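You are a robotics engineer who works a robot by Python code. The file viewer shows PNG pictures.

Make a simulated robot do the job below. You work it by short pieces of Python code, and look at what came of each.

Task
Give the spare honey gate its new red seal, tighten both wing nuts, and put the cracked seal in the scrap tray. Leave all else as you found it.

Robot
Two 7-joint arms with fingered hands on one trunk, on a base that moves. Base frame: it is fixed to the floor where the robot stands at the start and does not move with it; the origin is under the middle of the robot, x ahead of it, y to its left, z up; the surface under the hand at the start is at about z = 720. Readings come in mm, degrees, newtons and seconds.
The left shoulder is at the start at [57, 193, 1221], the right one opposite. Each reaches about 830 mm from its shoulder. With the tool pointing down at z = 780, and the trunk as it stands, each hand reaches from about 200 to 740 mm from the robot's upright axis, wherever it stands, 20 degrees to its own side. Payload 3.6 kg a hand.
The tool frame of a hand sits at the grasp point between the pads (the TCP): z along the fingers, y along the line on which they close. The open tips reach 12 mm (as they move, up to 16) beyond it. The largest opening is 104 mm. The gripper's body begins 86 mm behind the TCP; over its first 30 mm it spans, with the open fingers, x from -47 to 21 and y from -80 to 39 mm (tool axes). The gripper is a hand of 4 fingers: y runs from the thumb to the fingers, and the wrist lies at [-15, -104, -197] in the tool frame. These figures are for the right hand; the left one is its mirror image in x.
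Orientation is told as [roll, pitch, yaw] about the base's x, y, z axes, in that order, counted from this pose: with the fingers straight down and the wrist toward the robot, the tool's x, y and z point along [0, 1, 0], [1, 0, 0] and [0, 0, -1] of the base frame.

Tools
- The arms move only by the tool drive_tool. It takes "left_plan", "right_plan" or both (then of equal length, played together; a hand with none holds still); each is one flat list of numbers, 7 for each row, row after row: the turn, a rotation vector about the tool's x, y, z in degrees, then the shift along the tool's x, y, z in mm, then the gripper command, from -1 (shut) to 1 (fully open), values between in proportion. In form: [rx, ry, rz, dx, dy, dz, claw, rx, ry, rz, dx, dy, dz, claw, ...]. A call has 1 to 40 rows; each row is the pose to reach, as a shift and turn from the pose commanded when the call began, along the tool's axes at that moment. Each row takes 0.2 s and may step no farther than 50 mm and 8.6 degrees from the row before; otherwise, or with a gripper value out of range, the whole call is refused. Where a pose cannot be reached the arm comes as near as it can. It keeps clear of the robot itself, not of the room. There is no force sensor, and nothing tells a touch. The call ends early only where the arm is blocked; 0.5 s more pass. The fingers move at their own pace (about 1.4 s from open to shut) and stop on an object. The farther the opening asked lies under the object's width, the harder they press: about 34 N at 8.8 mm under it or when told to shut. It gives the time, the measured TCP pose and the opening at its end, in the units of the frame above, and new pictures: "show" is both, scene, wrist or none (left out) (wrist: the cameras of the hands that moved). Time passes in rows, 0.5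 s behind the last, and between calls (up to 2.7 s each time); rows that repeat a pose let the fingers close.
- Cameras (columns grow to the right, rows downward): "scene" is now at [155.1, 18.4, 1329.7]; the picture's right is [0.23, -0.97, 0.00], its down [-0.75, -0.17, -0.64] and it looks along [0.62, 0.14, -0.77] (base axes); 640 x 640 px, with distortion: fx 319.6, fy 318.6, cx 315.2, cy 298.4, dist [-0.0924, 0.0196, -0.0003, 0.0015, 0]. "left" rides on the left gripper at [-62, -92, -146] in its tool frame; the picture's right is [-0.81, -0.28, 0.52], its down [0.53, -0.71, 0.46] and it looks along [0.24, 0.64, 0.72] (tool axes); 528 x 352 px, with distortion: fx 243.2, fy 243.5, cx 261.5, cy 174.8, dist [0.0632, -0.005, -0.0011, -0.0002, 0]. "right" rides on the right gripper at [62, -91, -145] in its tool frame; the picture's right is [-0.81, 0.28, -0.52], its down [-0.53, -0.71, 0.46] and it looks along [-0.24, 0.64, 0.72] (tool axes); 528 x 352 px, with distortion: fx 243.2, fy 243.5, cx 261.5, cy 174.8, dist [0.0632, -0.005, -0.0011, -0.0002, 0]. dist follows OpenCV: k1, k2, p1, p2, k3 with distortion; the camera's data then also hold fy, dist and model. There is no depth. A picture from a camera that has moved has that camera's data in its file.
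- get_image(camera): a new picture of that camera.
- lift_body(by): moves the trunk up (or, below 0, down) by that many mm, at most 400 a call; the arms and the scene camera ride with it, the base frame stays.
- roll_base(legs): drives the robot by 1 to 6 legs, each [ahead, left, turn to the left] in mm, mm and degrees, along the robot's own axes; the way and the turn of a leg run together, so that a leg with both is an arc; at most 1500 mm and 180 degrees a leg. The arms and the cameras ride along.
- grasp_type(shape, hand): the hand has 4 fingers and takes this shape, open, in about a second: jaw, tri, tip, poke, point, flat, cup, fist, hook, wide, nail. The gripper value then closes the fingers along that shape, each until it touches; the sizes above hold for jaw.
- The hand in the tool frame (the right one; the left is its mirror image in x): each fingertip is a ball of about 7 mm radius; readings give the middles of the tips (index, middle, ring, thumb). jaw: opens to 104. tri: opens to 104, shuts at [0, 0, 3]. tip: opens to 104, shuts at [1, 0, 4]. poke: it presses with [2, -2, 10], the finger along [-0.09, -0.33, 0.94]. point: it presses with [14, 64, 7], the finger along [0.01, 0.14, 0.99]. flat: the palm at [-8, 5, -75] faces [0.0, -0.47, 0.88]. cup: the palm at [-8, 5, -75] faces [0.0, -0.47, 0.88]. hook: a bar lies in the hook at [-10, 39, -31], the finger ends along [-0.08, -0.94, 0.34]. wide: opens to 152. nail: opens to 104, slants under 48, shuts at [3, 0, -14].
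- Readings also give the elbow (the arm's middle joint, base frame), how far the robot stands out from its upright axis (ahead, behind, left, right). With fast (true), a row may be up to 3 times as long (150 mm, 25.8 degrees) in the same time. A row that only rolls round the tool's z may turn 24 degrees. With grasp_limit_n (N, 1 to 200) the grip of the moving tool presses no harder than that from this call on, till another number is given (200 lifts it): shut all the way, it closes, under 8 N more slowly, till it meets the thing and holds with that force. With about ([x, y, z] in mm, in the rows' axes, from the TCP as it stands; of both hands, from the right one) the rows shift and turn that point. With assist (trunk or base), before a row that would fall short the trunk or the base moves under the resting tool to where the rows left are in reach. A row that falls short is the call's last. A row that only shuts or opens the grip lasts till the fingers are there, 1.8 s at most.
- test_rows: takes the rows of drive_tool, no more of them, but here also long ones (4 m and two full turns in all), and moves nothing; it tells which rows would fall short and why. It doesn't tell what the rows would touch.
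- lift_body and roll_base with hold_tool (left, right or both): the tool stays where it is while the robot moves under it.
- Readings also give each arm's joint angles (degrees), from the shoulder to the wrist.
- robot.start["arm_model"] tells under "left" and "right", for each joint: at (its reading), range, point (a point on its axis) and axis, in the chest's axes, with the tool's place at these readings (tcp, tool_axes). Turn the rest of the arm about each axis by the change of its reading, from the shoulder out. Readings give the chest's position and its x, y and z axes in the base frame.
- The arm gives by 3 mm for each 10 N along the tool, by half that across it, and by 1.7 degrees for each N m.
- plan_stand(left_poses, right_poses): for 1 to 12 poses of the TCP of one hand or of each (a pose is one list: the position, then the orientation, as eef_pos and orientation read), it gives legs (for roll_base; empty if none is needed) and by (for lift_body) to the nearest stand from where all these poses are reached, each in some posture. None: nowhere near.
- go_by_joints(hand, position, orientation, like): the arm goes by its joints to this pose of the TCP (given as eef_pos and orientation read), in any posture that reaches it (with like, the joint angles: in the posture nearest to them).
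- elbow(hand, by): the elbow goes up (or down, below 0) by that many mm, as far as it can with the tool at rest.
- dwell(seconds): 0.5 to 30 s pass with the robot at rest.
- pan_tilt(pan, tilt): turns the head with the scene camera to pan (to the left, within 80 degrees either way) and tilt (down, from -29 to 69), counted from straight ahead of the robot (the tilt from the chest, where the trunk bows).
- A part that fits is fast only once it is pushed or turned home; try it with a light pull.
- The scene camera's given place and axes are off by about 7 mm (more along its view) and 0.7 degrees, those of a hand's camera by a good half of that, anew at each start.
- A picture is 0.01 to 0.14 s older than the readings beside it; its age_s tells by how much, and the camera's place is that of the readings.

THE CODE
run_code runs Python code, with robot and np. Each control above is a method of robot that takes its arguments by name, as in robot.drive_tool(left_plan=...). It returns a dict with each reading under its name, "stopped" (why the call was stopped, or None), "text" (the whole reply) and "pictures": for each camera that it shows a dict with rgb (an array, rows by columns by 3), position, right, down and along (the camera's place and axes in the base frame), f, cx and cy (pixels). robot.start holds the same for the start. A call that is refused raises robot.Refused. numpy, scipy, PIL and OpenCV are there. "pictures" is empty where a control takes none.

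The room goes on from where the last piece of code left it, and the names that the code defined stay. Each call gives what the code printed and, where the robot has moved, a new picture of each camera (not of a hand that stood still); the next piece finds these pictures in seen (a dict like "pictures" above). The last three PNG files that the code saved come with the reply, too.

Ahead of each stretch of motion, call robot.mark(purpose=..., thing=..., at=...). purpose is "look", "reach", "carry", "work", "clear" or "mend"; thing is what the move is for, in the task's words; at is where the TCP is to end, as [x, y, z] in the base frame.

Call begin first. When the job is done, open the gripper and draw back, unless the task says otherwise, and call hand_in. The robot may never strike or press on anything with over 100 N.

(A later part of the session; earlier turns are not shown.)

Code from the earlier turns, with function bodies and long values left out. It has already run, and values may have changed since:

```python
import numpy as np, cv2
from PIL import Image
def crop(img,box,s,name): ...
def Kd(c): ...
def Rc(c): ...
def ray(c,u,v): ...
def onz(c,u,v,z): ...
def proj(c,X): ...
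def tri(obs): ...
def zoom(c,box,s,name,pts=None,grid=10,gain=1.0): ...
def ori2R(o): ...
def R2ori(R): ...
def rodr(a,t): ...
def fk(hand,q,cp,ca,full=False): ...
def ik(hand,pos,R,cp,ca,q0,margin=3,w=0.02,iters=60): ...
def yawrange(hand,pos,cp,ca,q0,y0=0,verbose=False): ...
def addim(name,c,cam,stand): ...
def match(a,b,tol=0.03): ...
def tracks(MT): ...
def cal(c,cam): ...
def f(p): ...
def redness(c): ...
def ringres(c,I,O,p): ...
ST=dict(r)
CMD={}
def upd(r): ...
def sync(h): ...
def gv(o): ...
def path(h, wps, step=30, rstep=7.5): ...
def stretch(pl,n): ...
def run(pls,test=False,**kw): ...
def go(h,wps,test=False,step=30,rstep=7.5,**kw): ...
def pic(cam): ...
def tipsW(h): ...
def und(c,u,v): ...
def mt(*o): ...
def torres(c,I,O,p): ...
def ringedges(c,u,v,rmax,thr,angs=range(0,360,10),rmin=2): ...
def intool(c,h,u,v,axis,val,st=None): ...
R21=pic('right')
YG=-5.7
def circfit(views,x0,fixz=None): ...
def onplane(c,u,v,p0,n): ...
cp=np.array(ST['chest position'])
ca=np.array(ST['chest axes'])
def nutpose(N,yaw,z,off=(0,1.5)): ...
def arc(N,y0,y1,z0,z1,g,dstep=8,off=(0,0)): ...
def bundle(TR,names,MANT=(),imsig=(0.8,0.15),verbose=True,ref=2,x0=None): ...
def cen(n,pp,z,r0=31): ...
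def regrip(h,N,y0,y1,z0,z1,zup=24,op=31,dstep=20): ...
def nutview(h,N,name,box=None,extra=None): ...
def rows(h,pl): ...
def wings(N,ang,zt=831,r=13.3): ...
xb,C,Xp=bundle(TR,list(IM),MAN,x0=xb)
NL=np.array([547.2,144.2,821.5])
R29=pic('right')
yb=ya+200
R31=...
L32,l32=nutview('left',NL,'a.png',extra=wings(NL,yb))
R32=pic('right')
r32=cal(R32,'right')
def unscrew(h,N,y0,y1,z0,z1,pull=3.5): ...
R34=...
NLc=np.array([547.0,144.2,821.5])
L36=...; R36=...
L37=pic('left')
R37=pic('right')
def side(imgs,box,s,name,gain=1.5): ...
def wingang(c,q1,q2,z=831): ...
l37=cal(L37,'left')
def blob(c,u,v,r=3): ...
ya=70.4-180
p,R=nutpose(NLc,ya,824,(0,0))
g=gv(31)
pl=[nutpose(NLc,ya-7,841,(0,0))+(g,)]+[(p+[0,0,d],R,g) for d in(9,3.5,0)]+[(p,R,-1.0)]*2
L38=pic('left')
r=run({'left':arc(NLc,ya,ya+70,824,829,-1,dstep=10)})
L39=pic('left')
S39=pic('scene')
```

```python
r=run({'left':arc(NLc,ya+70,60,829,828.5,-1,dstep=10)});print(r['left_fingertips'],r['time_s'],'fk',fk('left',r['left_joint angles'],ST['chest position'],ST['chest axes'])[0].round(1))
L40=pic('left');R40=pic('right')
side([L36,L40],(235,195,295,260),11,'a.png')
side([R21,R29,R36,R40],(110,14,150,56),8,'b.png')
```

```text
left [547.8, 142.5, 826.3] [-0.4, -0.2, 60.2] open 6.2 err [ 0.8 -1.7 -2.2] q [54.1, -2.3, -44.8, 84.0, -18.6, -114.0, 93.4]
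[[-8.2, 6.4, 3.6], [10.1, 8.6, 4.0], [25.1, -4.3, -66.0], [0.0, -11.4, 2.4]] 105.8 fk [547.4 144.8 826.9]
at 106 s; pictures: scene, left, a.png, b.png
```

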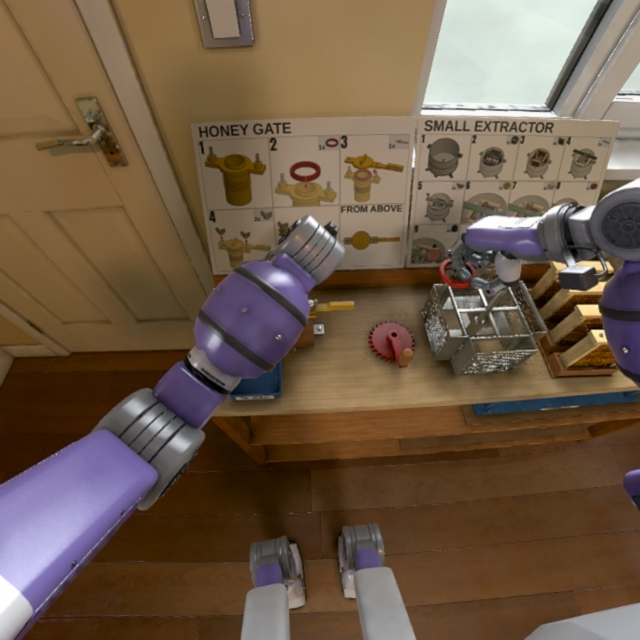

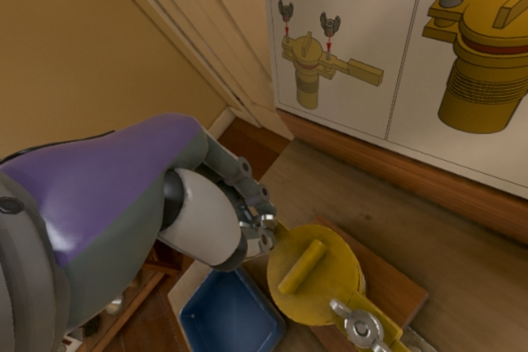

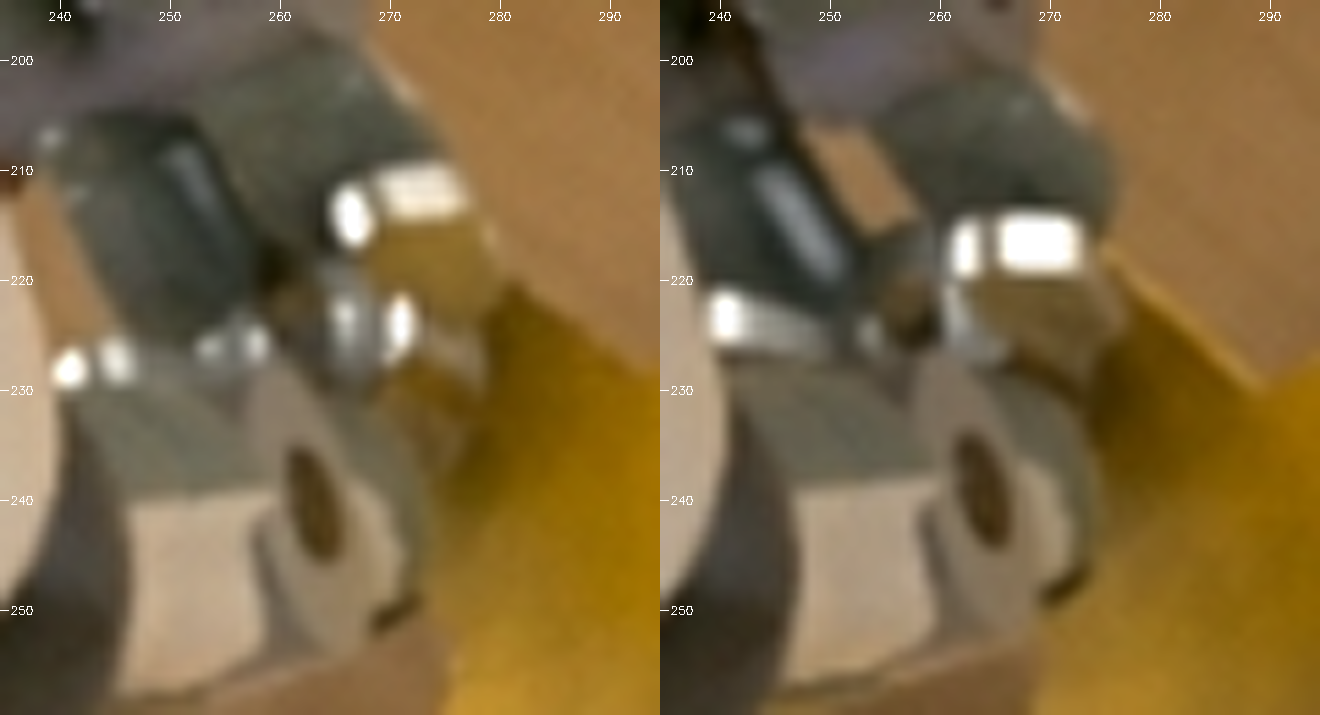

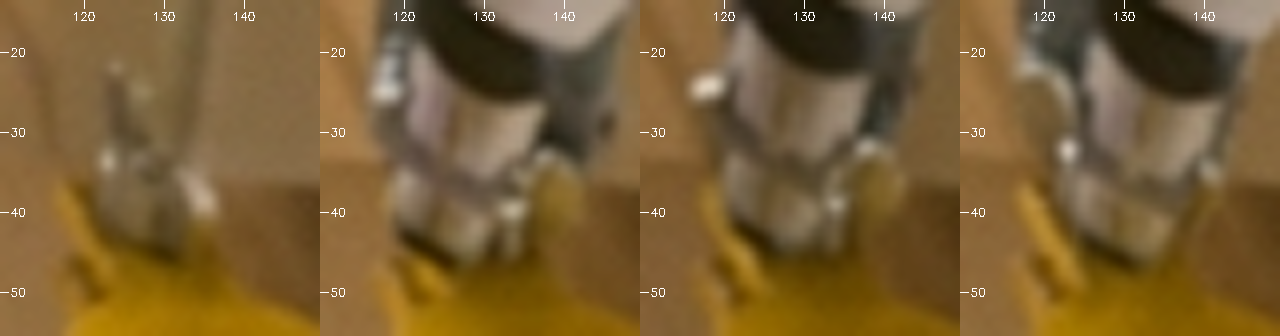

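```python
l40=cal(L40,'left');print(wingang(l40,(267.5,216.5),(241,223.5),833))
ya=50-180
pl=regrip('left',NLc,60,ya,826,824.5,zup=22)
pl[0]=(pl[0][0]-[0,0,2.5],)+pl[0][1:]
r=run({'left':pl[:-4]})
L41=pic('left');R41=pic('right')
side([L32,L37,L41],(250,210,310,270),7,'a.png')
```

```text
(np.float64(-136.5643908632511), array([548.6, 141.9, 833. ]), np.float64(22.6))
left [547.3, 143.2, 848.6] [0.4, -0.1, -129.9] open 30.8 err [ 0.3 -1.   0.6] q [80.9, 15.6, -59.5, 57.2, 90.3, -92.5, -96.1]
at 109 s; pictures: scene, left, a.png
```

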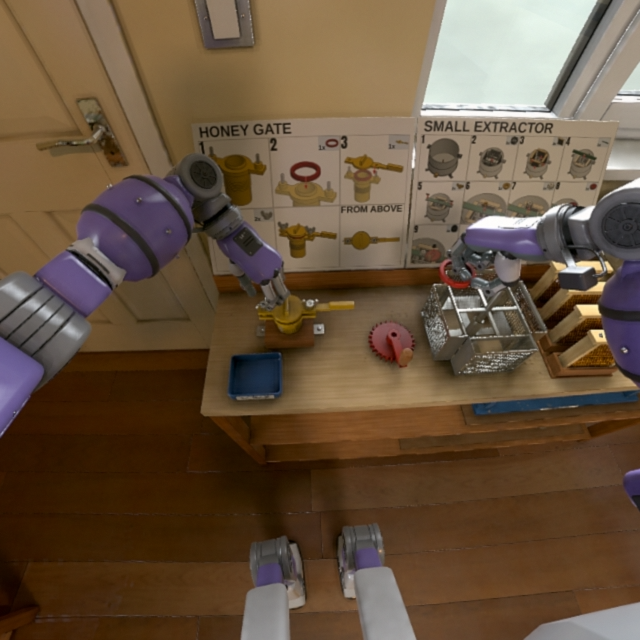

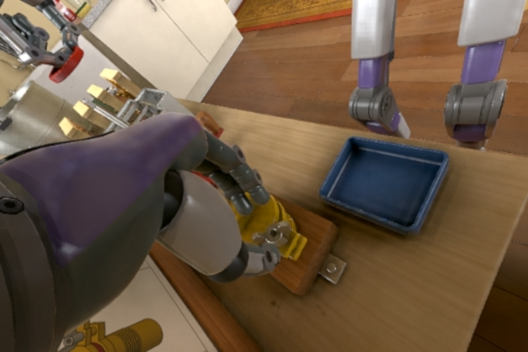

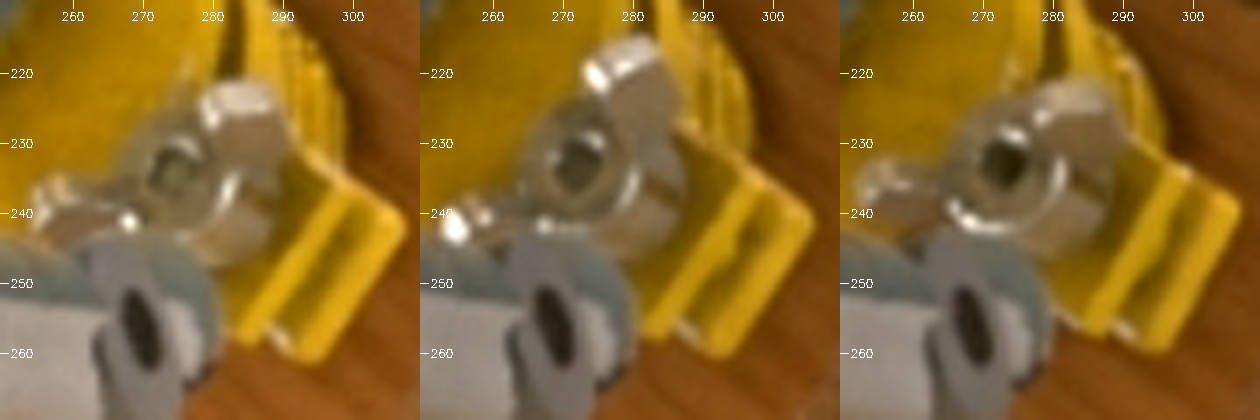

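```python
l41=cal(L41,'left');a=wingang(l41,(283,223.5),(255.5,235),833);print(a)
ya=-135
p,R=nutpose(NLc,ya,824.5,(0,0));g=gv(31)
pl=[(p+[0,0,d],R,g) for d in(17,9,3.5,0)]+[(p,R,-1.0)]*2
r=run({'left':pl},grasp_limit_n=14);print(r['left_fingertips'],r['time_s'])
L42=pic('left')
r=run({'left':arc(NLc,ya,ya+120,824.5,826,-1,dstep=12)+arc(NLc,ya+120,60,826,830,-1,dstep=11)});print(r['left_fingertips'],r['time_s'],'fk',fk('left',r['left_joint angles'],ST['chest position'],ST['chest axes'])[0].round(1))
L43=pic('left');R43=pic('right')
side([L42,L43],(235,195,295,260),11,'a.png')
side([R21,R36,R40,R43],(110,14,150,56),8,'b.png')
```

```text
(np.float64(42.27164427780008), array([545.1, 145.3, 833. ]), np.float64(25.3))
left [546.6, 143.1, 823.1] [0.2, 0.1, -134.9] open 6.7 err [-0.4 -1.1 -1.4] q [81.1, 11.9, -61.1, 49.4, 88.8, -93.3, -104.6]
[[-7.7, 8.9, 3.4], [8.6, 7.0, 3.5], [25.1, -6.1, -62.9], [-0.6, -14.6, 1.8]] 111.9
left [546.5, 143.7, 828.8] [0.0, -0.3, 60.2] open 6.8 err [-0.5 -0.5 -1.2] q [54.0, -2.7, -44.2, 84.1, -19.3, -114.5, 92.7]
[[-8.7, 8.1, 3.4], [8.4, 7.3, 3.8], [24.4, -3.6, -65.1], [0.4, -13.2, 1.9]] 115.8 fk [546.3 144.7 829.4]
at 116 s; pictures: scene, left, a.png, b.png
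```

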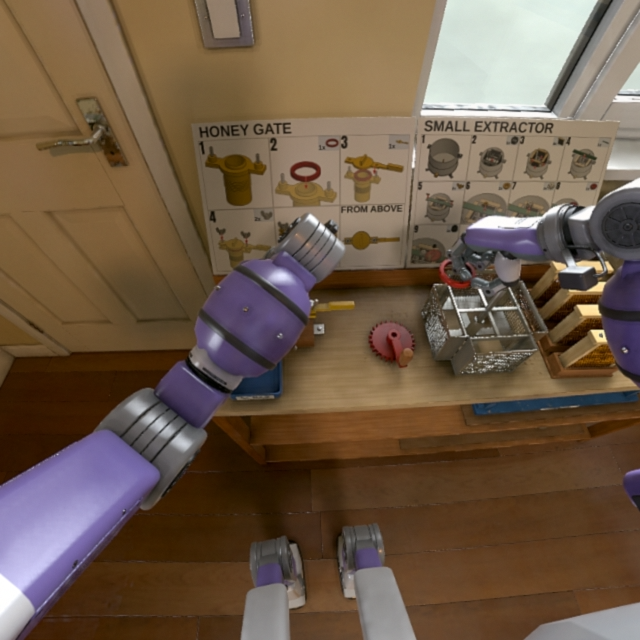

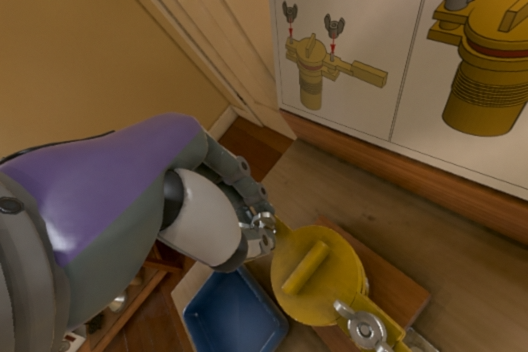

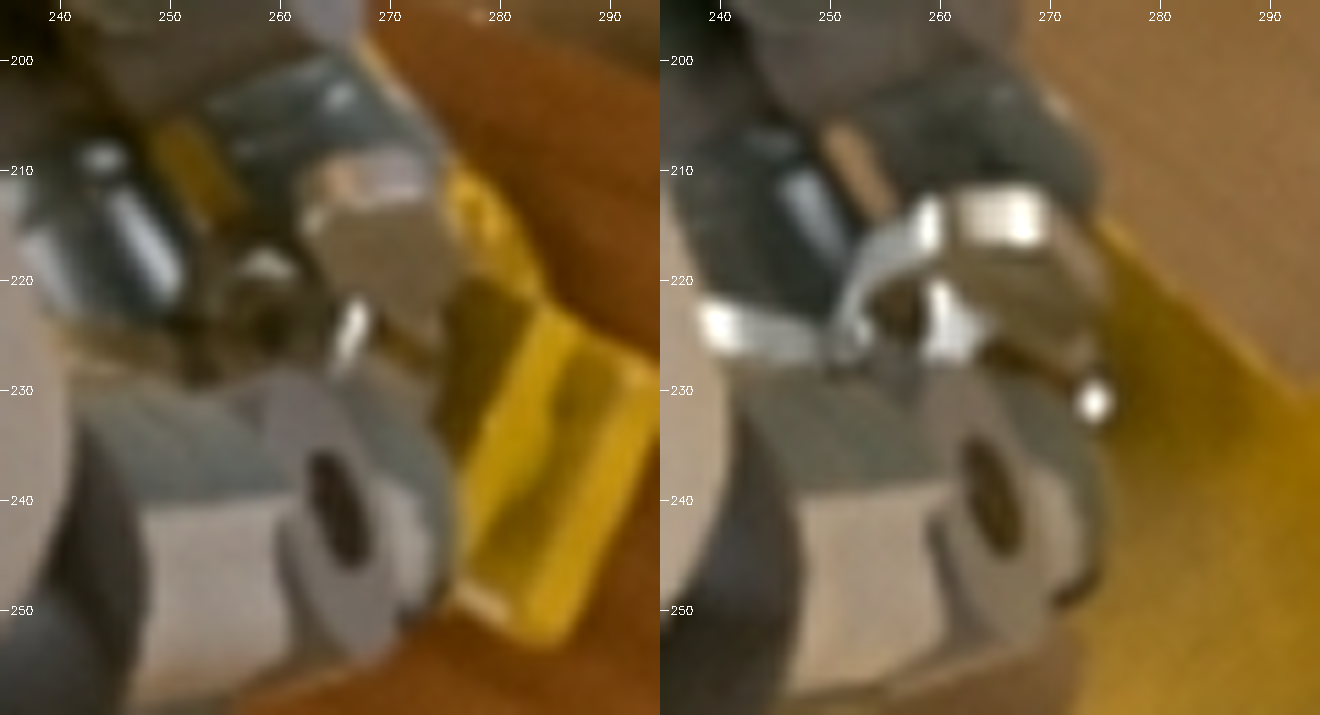

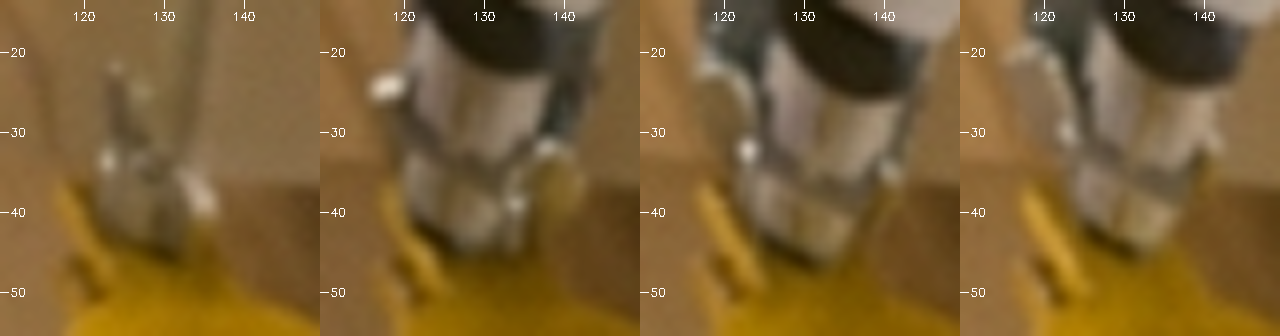

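```python
robot.mark(purpose="carry",thing="left wing nut",at=[547,144,856])
p,R=CMD['left']
r=go('left',[(p+[0,0,12],R,None,4),(p+[0,0,26],R,None,14)]);print(r['left_fingertips'])
L44=pic('left');R44=pic('right')
zoom(L44,(225,190,315,275),10,'a.png',gain=1.5)
zoom(R44,(105,0,160,60),12,'b.png',gain=1.5)
s21=C['S21']
for n,(u,v,z) in dict(trayBR=(281,352,743),trayFR=(281,394,743),trayFL=(228,396,743),trayBL=(231,355,743),blockFR=(313,347,720),crank=(392,341,725),crankL=(368,341,725),crankarm=(402,366,740),edge1=(320,409,720),edge2=(400,405,720),strip=(350,287,720),cageL=(425,320,720)).items(): print(n,onz(s21,u,v,z).round(0))
for h,P_,y in[('left',[420,35,735],-96),('right',[420,35,735],84),('left',[592,-45,735],-96),('right',[592,-45,735],84),('left',[595,5,733],-50),('left',[590,-50,733],-50),('right',[595,5,733],50),('left',[450,65,733],-6),('left',[445,0,733],-6)]:
    q,e=ik(h,np.array(P_,float),ori2R([0,0,y]),cp,ca,ST[h+'_joint angles'] if h=='right' else [58,30,-50,98,46,-60,-2],iters=200);print(h,P_,y,q.round(),round(e,1))
```

```text
left [546.5, 145.0, 856.9] [0.0, -0.2, 59.9] open 6.1 err [-0.5  0.8  0.9] q [51.2, -7.7, -36.6, 87.6, -29.5, -115.5, 82.8]
[[-8.4, 8.0, 4.0], [8.4, 7.3, 3.8], [24.4, -3.6, -65.1], [0.4, -13.2, 1.9]]
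trayBR [484. 122. 743.]
trayFR [398. 129. 743.]
trayFL [407. 226. 743.]
trayBL [490. 221. 743.]
blockFR [497.  56. 720.]
crank [ 485. -108.  725.]
crankL [492. -58. 725.]
crankarm [ 421. -107.  740.]
edge1 [368.  61. 720.]
edge2 [353. -88. 720.]
strip [641. -51. 720.]
cageL [ 527. -197.  720.]
left [420, 35, 735] -96 [ 58.  20. -69.  87.  65. -57. -45.] 0.0
right [420, 35, 735] 84 [ 31.  25. -29. 100.  56. -72. -57.] 0.0
left [592, -45, 735] -96 [ 80. -20. -60.   7.  87. -55. -89.] 33.5
right [592, -45, 735] 84 [ 63.  17. -27.  47.  67. -75. -85.] 0.0
left [595, 5, 733] -50 [ 65.   1. -57.  54.  41. -45. -10.] 0.0
left [590, -50, 733] -50 [ 67.  -9. -58.  44.  38. -42.  -8.] 0.0
right [595, 5, 733] 50 [ 49.  15. -25.  71.  46. -59. -39.] 0.0
left [450, 65, 733] -6 [ 33.   9. -53. 100. -15. -74.  50.] 0.3
left [445, 0, 733] -6 [ 35.  -0. -57.  91. -19. -75.  54.] 0.0
at 118 s; pictures: scene, left, a.png, b.png
```

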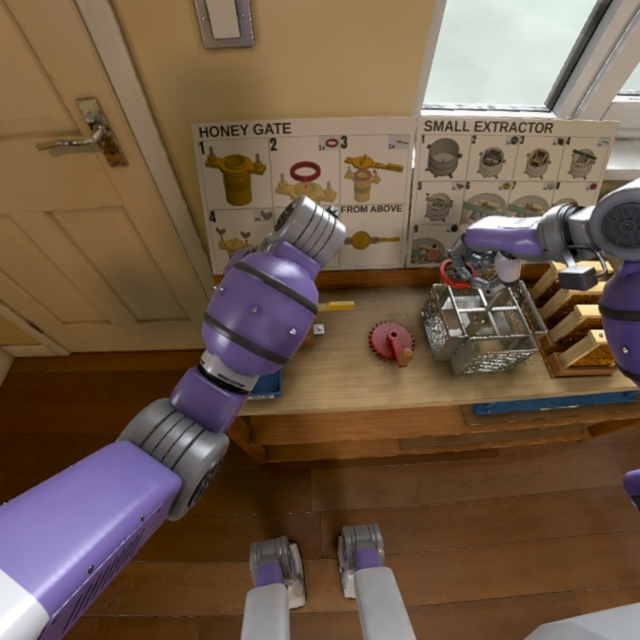

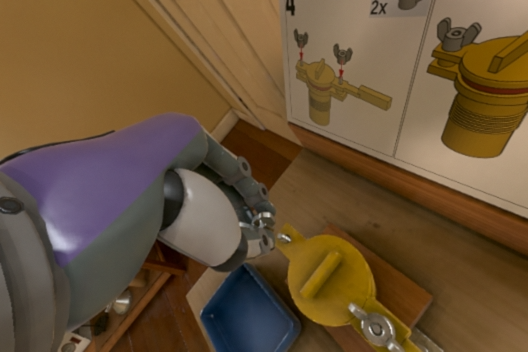

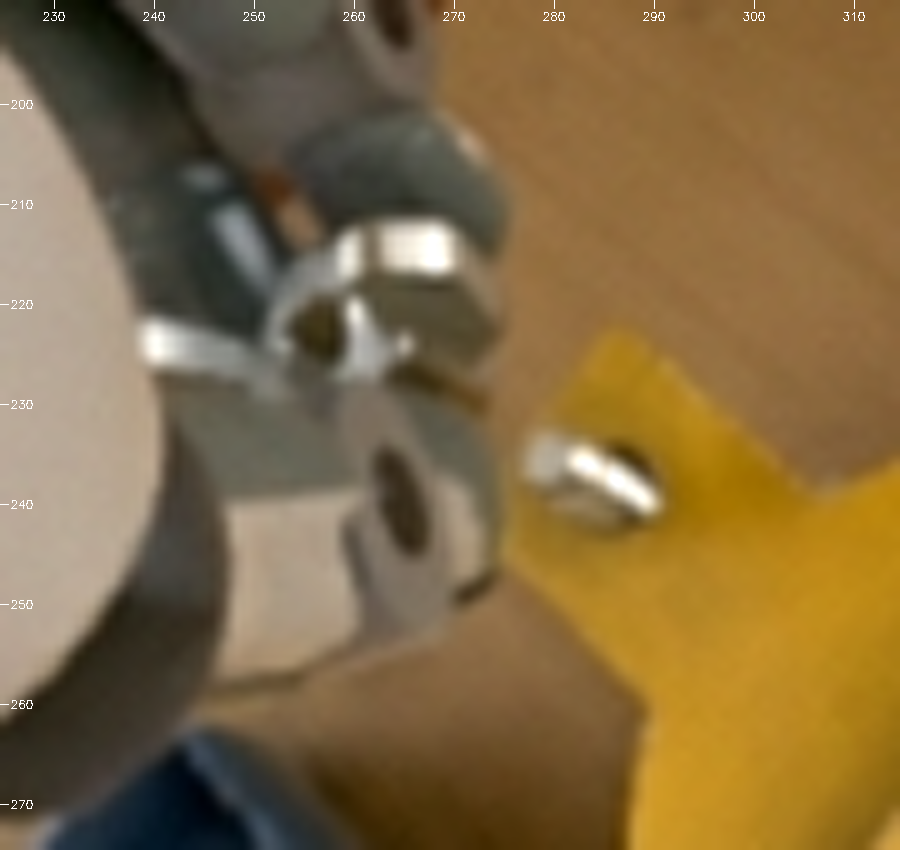

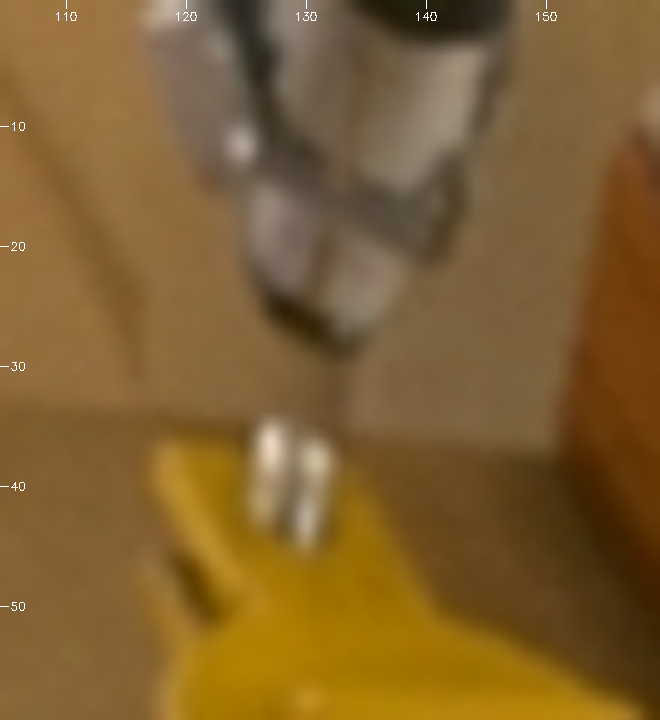

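```python
robot.mark(purpose="carry",thing="left wing nut",at=[452,20,733])
W=[([495,95,852],[0,0,28],None,30),([456,28,800],[0,0,-2],None,30),([452,20,752],[0,0,YG],None,24),([452,20,738],[0,0,YG],None,7)]
go('left',W,test=True,rstep=8.3)
r=go('left',W,rstep=8.3);print(r['left_fingertips'])
L45=pic('left');R45=pic('right')
zoom(L45,(225,190,315,275),10,'a.png',gain=1.5)
print(proj(cal(R45,'right'),[452,20,725]))
zoom(R45,(20,80,130,190),8,'b.png',gain=1.5)
```

```text
every row is in reach
left fingertips at the last pose, as now bent (base frame): [[459.0, 10.0, 734.0], [460.0, 27.0, 734.0], [450.0, 45.0, 804.0], [439.0, 21.0, 736.0]]
left [450.9, 19.9, 738.6] [0.1, -0.1, -5.7] open 5.8 err [-1.1 -0.1  0.6] q [42.9, 6.6, -65.2, 94.4, -11.7, -78.2, 61.8]
[[-8.4, 8.0, 4.0], [8.4, 7.3, 3.8], [24.4, -3.6, -65.1], [0.4, -13.2, 1.9]]
[[101.90847449 159.57410649]]
at 121 s; pictures: scene, left, a.png, b.png
```

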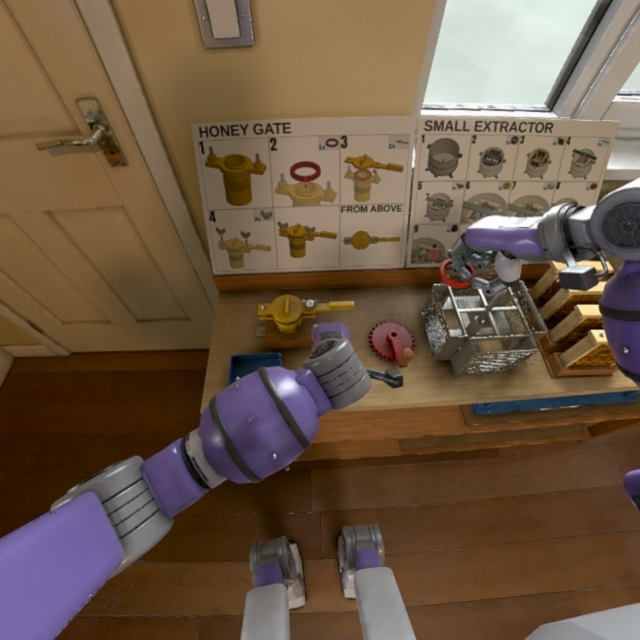

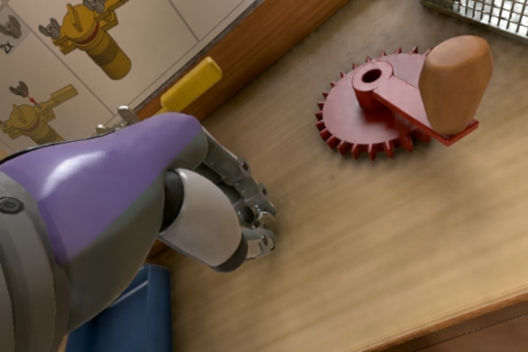

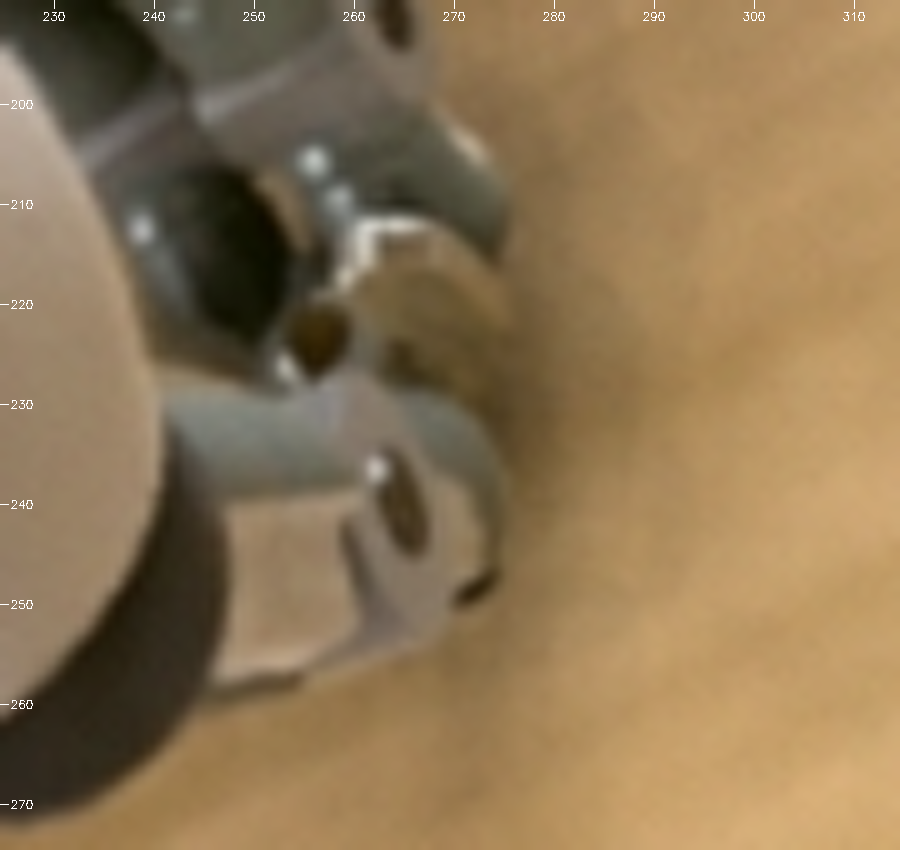

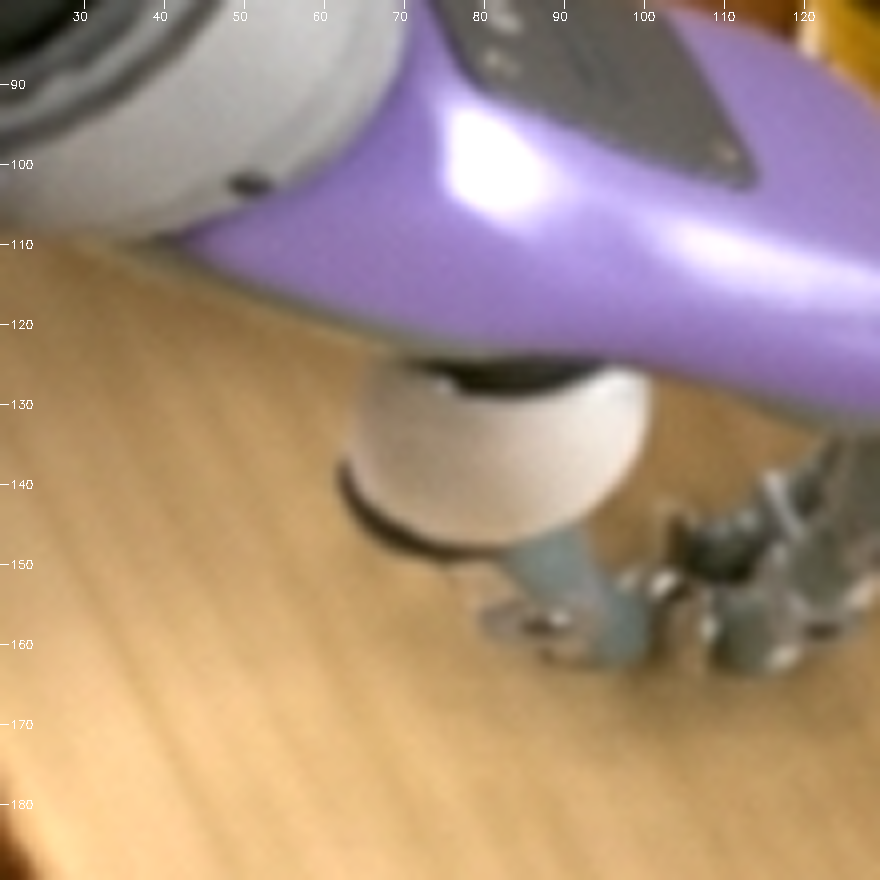

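```python
p,R=CMD['left']
pd=np.array([452,20,732.3])
r=run({'left':[(pd+[0,0,2.5],R,-1.0),(pd,R,-1.0),(pd,R,-1.0),(pd,R,gv(30))]})
L46=pic('left');zoom(L46,(225,190,315,275),10,'a.png',gain=1.5)
robot.mark(purpose="reach",thing="right wing nut",at=[538,57,822])
NR=np.array([538.2,56.9,821.8])
r=go('left',[([452,20,765],R,None,17),([462,26,835],R,None,35),([500,42,856],R,None,35),([538.2,56.9,848],R,gv(31),25)])
L47,l47=nutview('left',NR,'b.png',extra=wings(NR,YG))
S47=pic('scene');zoom(S47,(290,330,370,400),12,'c.png',gain=1.3)
```

```text
left [453.4, 20.7, 732.7] [0.1, -0.1, -5.7] open 30.6 err [1.4 0.7 0.4] q [42.8, 6.5, -65.2, 93.2, -12.0, -77.1, 62.1]
left [538.0, 55.9, 848.7] [0.1, 0.0, -5.7] open 30.6 err [-0.2 -1.   0.7] q [55.4, 8.0, -53.8, 100.0, 2.8, -88.0, 49.5]
at 125 s; pictures: scene, left, a.png, b.png, c.png
```

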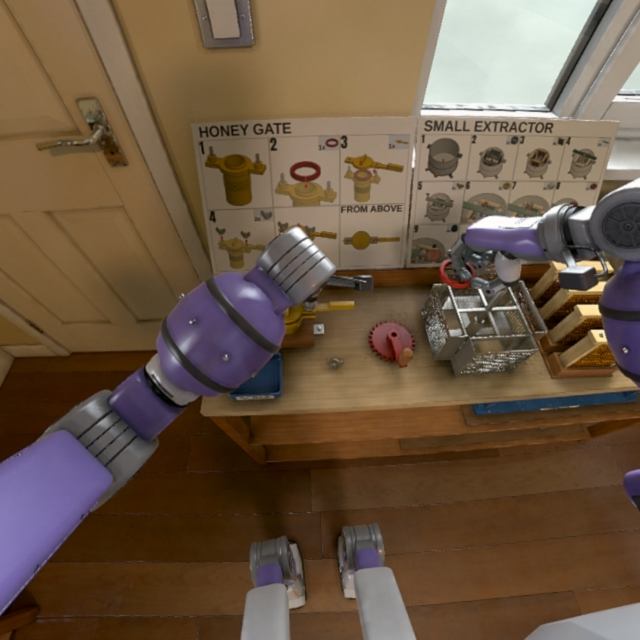

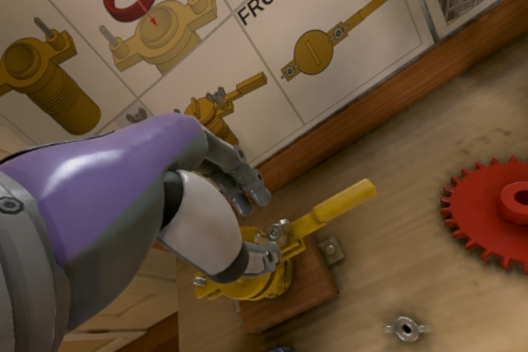

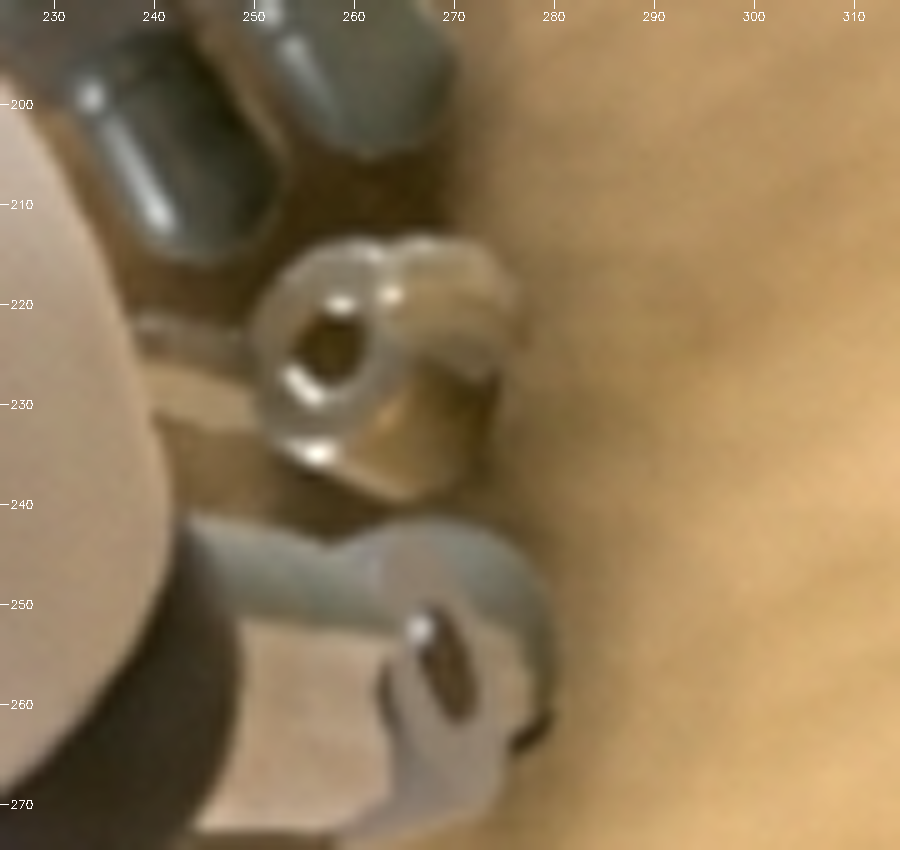

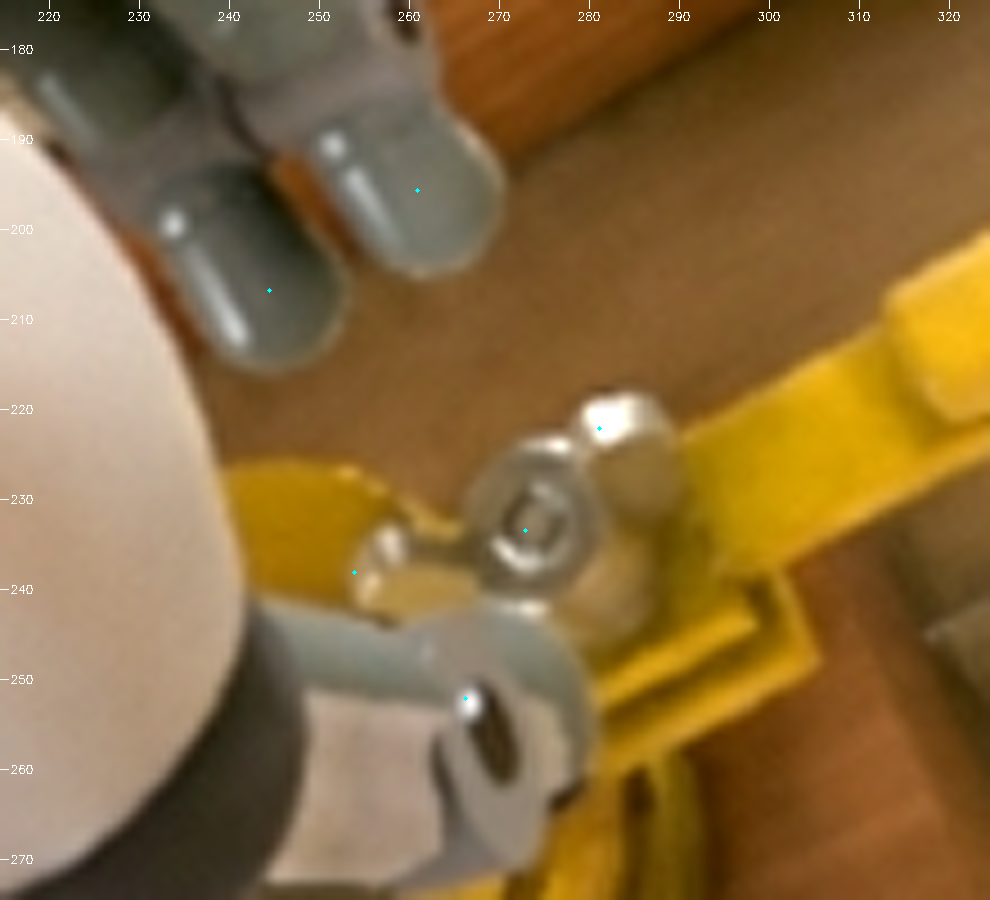

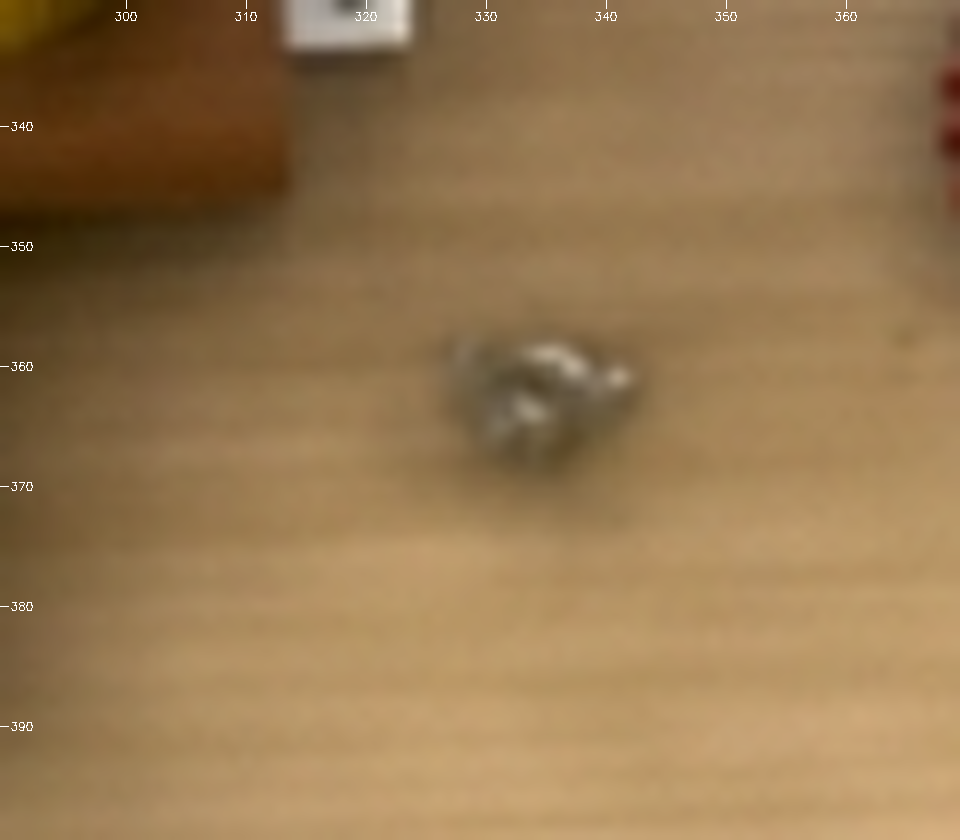

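```python
print('nut',onz(l47,273.7,232.5,821.8),'grip start',onz(l47,313,208,817),onz(l47,316,216,817))
NR=np.array([538.4,56.8,821.8])
robot.mark(purpose="work",thing="right wing nut",at=[538,57,822])
p,R=nutpose(NR,YG,822,(0,0));g=gv(28)
pl=[(p+[0,0,d],R,g) for d in(17,9,3.5,0)]+[(p,R,-1.0)]*2
r=run({'left':pl},grasp_limit_n=18);print(r['left_fingertips'],r['time_s'])
L48=pic('left')
pl=arc(NR,YG,52,822,822.2,-1,dstep=7.5)
run({'left':pl},test=True)
r=run({'left':pl});print(r['left_fingertips'],r['time_s'])
L49=pic('left')
side([L48,L49],(230,195,295,260),10,'a.png')
```

```text
nut [538.42616915  55.89544171 821.8       ] grip start [538.74378009  18.28946325 817.        ] [531.51229996  19.80257892 817.        ]
left [538.1, 56.2, 821.4] [0.1, -0.2, -5.7] open 5.6 err [-0.3 -0.6 -0.6] q [53.5, 8.2, -54.7, 97.0, 1.0, -83.6, 50.3]
[[-9.6, 7.6, 3.9], [8.2, 10.1, 3.4], [25.3, -7.4, -62.5], [-0.3, -13.1, 2.2]] 127.7
every row is in reach
left fingertips at the last pose, as now bent (base frame): [[551.0, 57.0, 818.0], [538.0, 70.0, 818.0], [514.0, 67.0, 885.0], [531.0, 46.0, 820.0]]
left [536.1, 56.7, 822.6] [0.3, -0.4, 52.3] open 4.3 err [-2.3 -0.1  0.4] q [62.5, -7.9, -59.9, 73.7, -6.7, -112.3, 102.4]
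[[-9.9, 7.9, 3.8], [7.8, 7.9, 3.9], [25.8, -3.9, -64.9], [-2.7, -12.0, 3.0]] 130.0
at 130 s; pictures: scene, left, a.png
```

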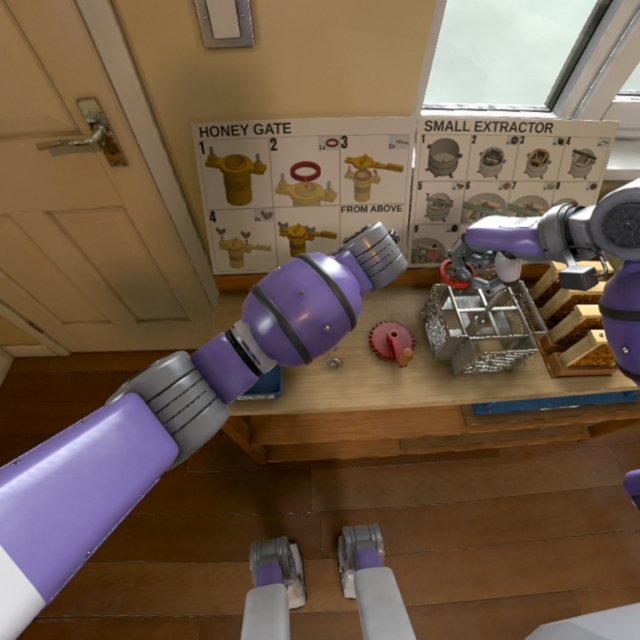

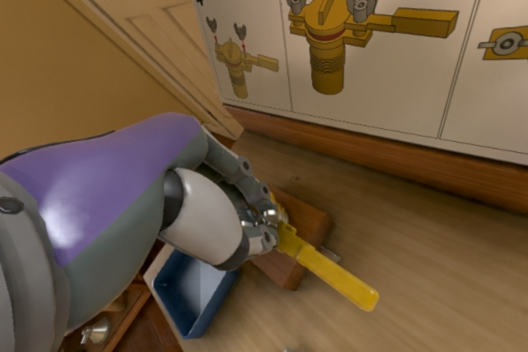

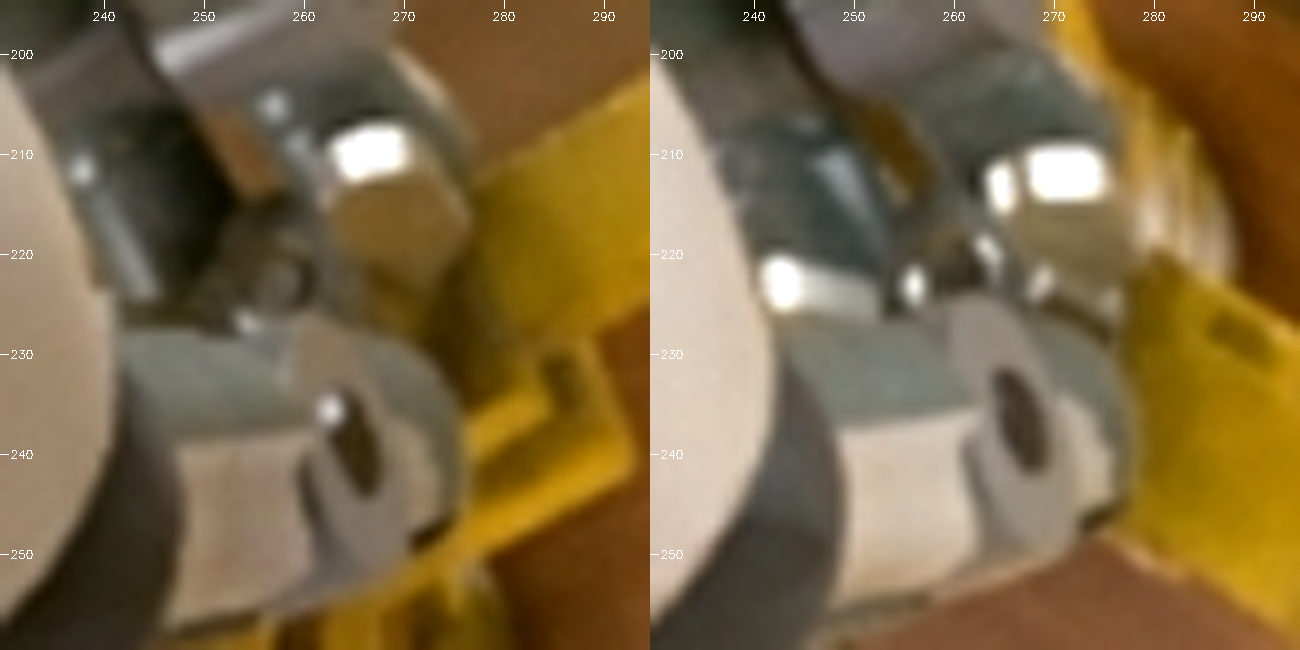

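```python
def stroke_off(N,yprev,y0,y1,zprev,z0,z1,lim=14):
    pl=regrip('left',N,yprev,y0,zprev,z0,zup=24,op=28)
    pl+=[(pl[-1][0],pl[-1][1],-1.0)]*2
    r=run({'left':pl},grasp_limit_n=lim);print('  tips',r['left_fingertips'],r['time_s'])
    A=pic('left')
    if r['stopped'] or not 2<r['left_opening']<11: return A,None
    r=run({'left':arc(N,y0,y1,z0,z1,-1,dstep=13)});print('  tips',r['left_fingertips'],r['time_s'])
    return A,pic('left')
NR=np.array([538.2,56.6,821.8])
run({'left':regrip('left',NR,52,-135,822.2,822.2,op=28)},test=True)
A1,B1=stroke_off(NR,52,-135,50,822.2,822.2,822.8)
side([A1,B1],(230,195,295,260),10,'a.png')
```

```text
every row is in reach
left fingertips at the last pose, as now bent (base frame): [[524.0, 57.0, 818.0], [538.0, 45.0, 818.0], [559.0, 41.0, 887.0], [544.0, 67.0, 819.0]]
left [536.7, 57.7, 822.4] [0.0, 0.0, -134.8] open 6.6 err [-1.5  1.1  0.2] q [86.5, 1.6, -74.2, 41.4, 98.3, -85.1, -101.2]
  tips [[-10.2, 9.0, 4.3], [7.9, 8.9, 3.9], [25.0, -6.4, -61.5], [0.5, -14.6, 3.4]] 136.3
left [537.6, 57.1, 823.2] [-0.2, 0.0, 50.3] open 7.0 err [-0.6  0.5  0.4] q [66.7, -4.9, -66.5, 75.0, 2.3, -111.5, 107.0]
  tips [[-10.2, 9.0, 4.3], [8.8, 9.5, 4.3], [25.2, -3.7, -65.9], [0.3, -12.3, 2.1]] 139.8
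at 140 s; pictures: scene, a.png
```

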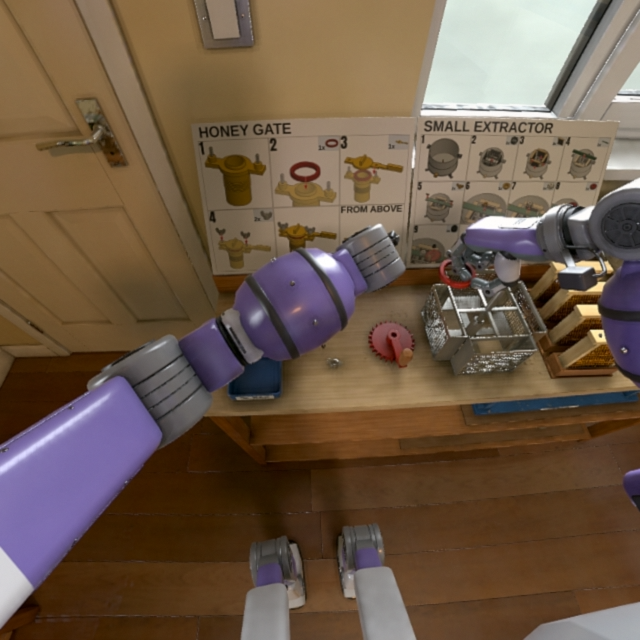

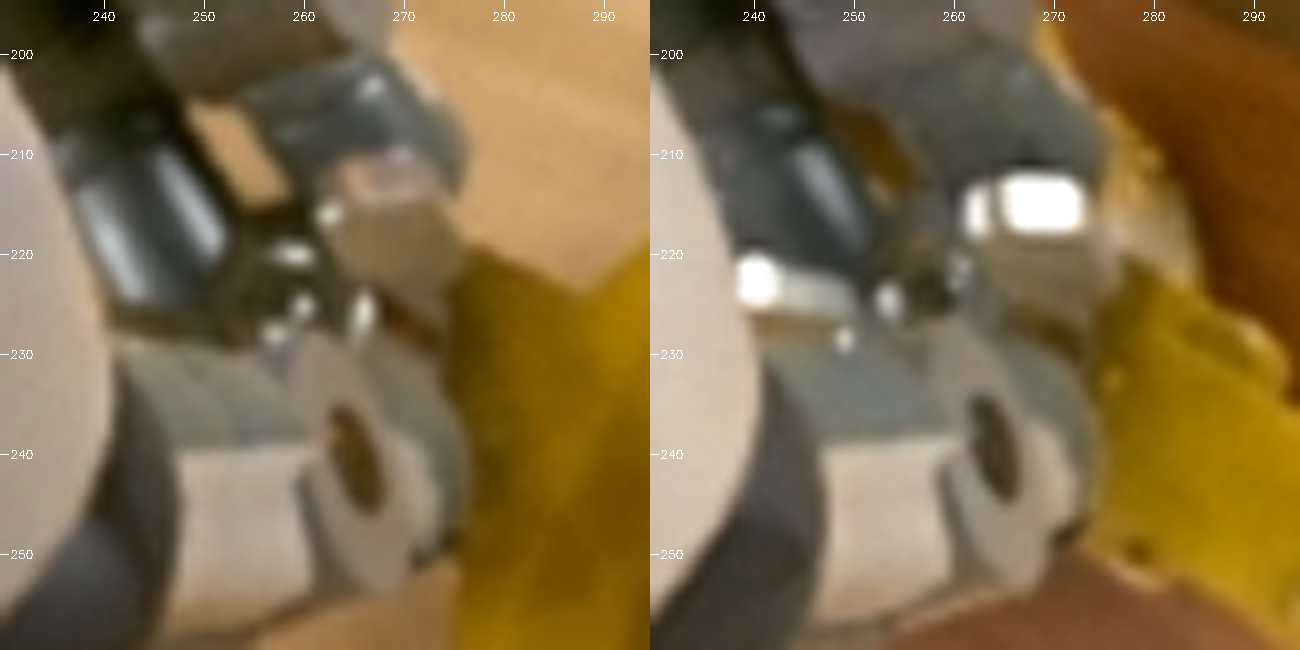

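```python
ims=[];z=822.8
for k in range(4):
    z0=822.2+0.5*(k+1)
    A,B=stroke_off(NR,50,-136,50,z,z0,z0+.6);z=z0+.6
    ims+=[A]+([B] if B else [])
    if B is None or ST['stopped'] or abs(ST['left_fingertips'][3][0])>7: print('check');break
side(ims[:4],(232,198,287,250),6,'a.png')
if len(ims)>4: side(ims[4:],(232,198,287,250),6,'b.png')
```

```text
left [537.2, 56.8, 823.6] [0.2, 0.0, -135.8] open 7.3 err [-1.   0.2  0.9] q [89.0, 1.5, -81.4, 40.3, 105.3, -82.9, -103.1]
  tips [[-10.2, 9.0, 4.3], [7.3, 7.7, 3.8], [24.6, -6.5, -59.1], [-1.1, -14.2, 3.1]] 145.8
left [539.3, 56.9, 823.7] [-0.3, -0.2, 50.3] open 5.7 err [1.1 0.3 0.4] q [71.6, -3.1, -73.1, 75.1, 10.8, -111.1, 112.7]
  tips [[-8.6, 7.3, 4.2], [9.2, 8.4, 5.0], [25.0, -4.9, -66.6], [0.3, -12.6, 2.4]] 149.3
left [537.6, 56.7, 822.8] [0.2, 0.2, -136.1] open 7.8 err [-0.6  0.1 -0.4] q [90.3, 1.9, -84.7, 40.8, 108.5, -81.8, -103.3]
  tips [[-9.0, 7.2, 3.6], [8.8, 9.2, 4.5], [24.9, -6.9, -62.3], [-1.5, -13.8, 1.7]] 155.8
left [539.8, 56.3, 824.9] [-0.2, -0.2, 49.9] open 6.4 err [ 1.6 -0.3  1.1] q [74.1, -2.3, -76.8, 75.3, 15.3, -110.4, 115.5]
  tips [[-9.0, 7.2, 3.6], [7.7, 8.6, 4.0], [25.1, -4.8, -65.1], [0.4, -12.8, 2.0]] 159.2
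left [538.7, 57.9, 823.9] [0.3, 0.2, -135.7] open 5.7 err [0.5 1.3 0.2] q [91.0, 2.3, -86.6, 41.4, 110.4, -80.8, -103.2]
  tips [[-9.0, 7.2, 3.6], [9.3, 9.4, 3.3], [25.1, -7.0, -58.9], [-1.1, -13.4, 2.8]] 165.3
left [538.4, 54.1, 824.3] [-0.3, -0.3, 50.5] open 4.5 err [ 0.2 -2.5 -0. ] q [76.5, -2.1, -79.9, 75.2, 19.4, -110.0, 118.5]
  tips [[-9.0, 7.2, 3.6], [9.7, 8.2, 4.7], [25.0, -4.3, -65.4], [-1.8, -10.5, 3.3]] 168.8
left [536.4, 56.8, 823.5] [0.0, 0.1, -135.7] open 8.0 err [-1.8  0.2 -0.7] q [92.1, 2.0, -89.9, 41.0, 113.7, -79.9, -103.6]
  tips [[-9.0, 7.2, 3.6], [9.1, 9.8, 3.6], [25.0, -7.0, -57.0], [-1.2, -13.6, 2.8]] 175.2
left [538.9, 56.6, 826.0] [0.2, -0.3, 50.4] open 7.9 err [0.7 0.  1.2] q [77.6, -1.9, -81.3, 75.0, 21.4, -109.6, 119.3]
  tips [[-10.1, 7.9, 2.4], [7.7, 9.0, 3.9], [26.2, -4.4, -65.2], [-2.0, -12.8, 2.4]] 178.7
at 179 s; pictures: scene, a.png, b.png
```

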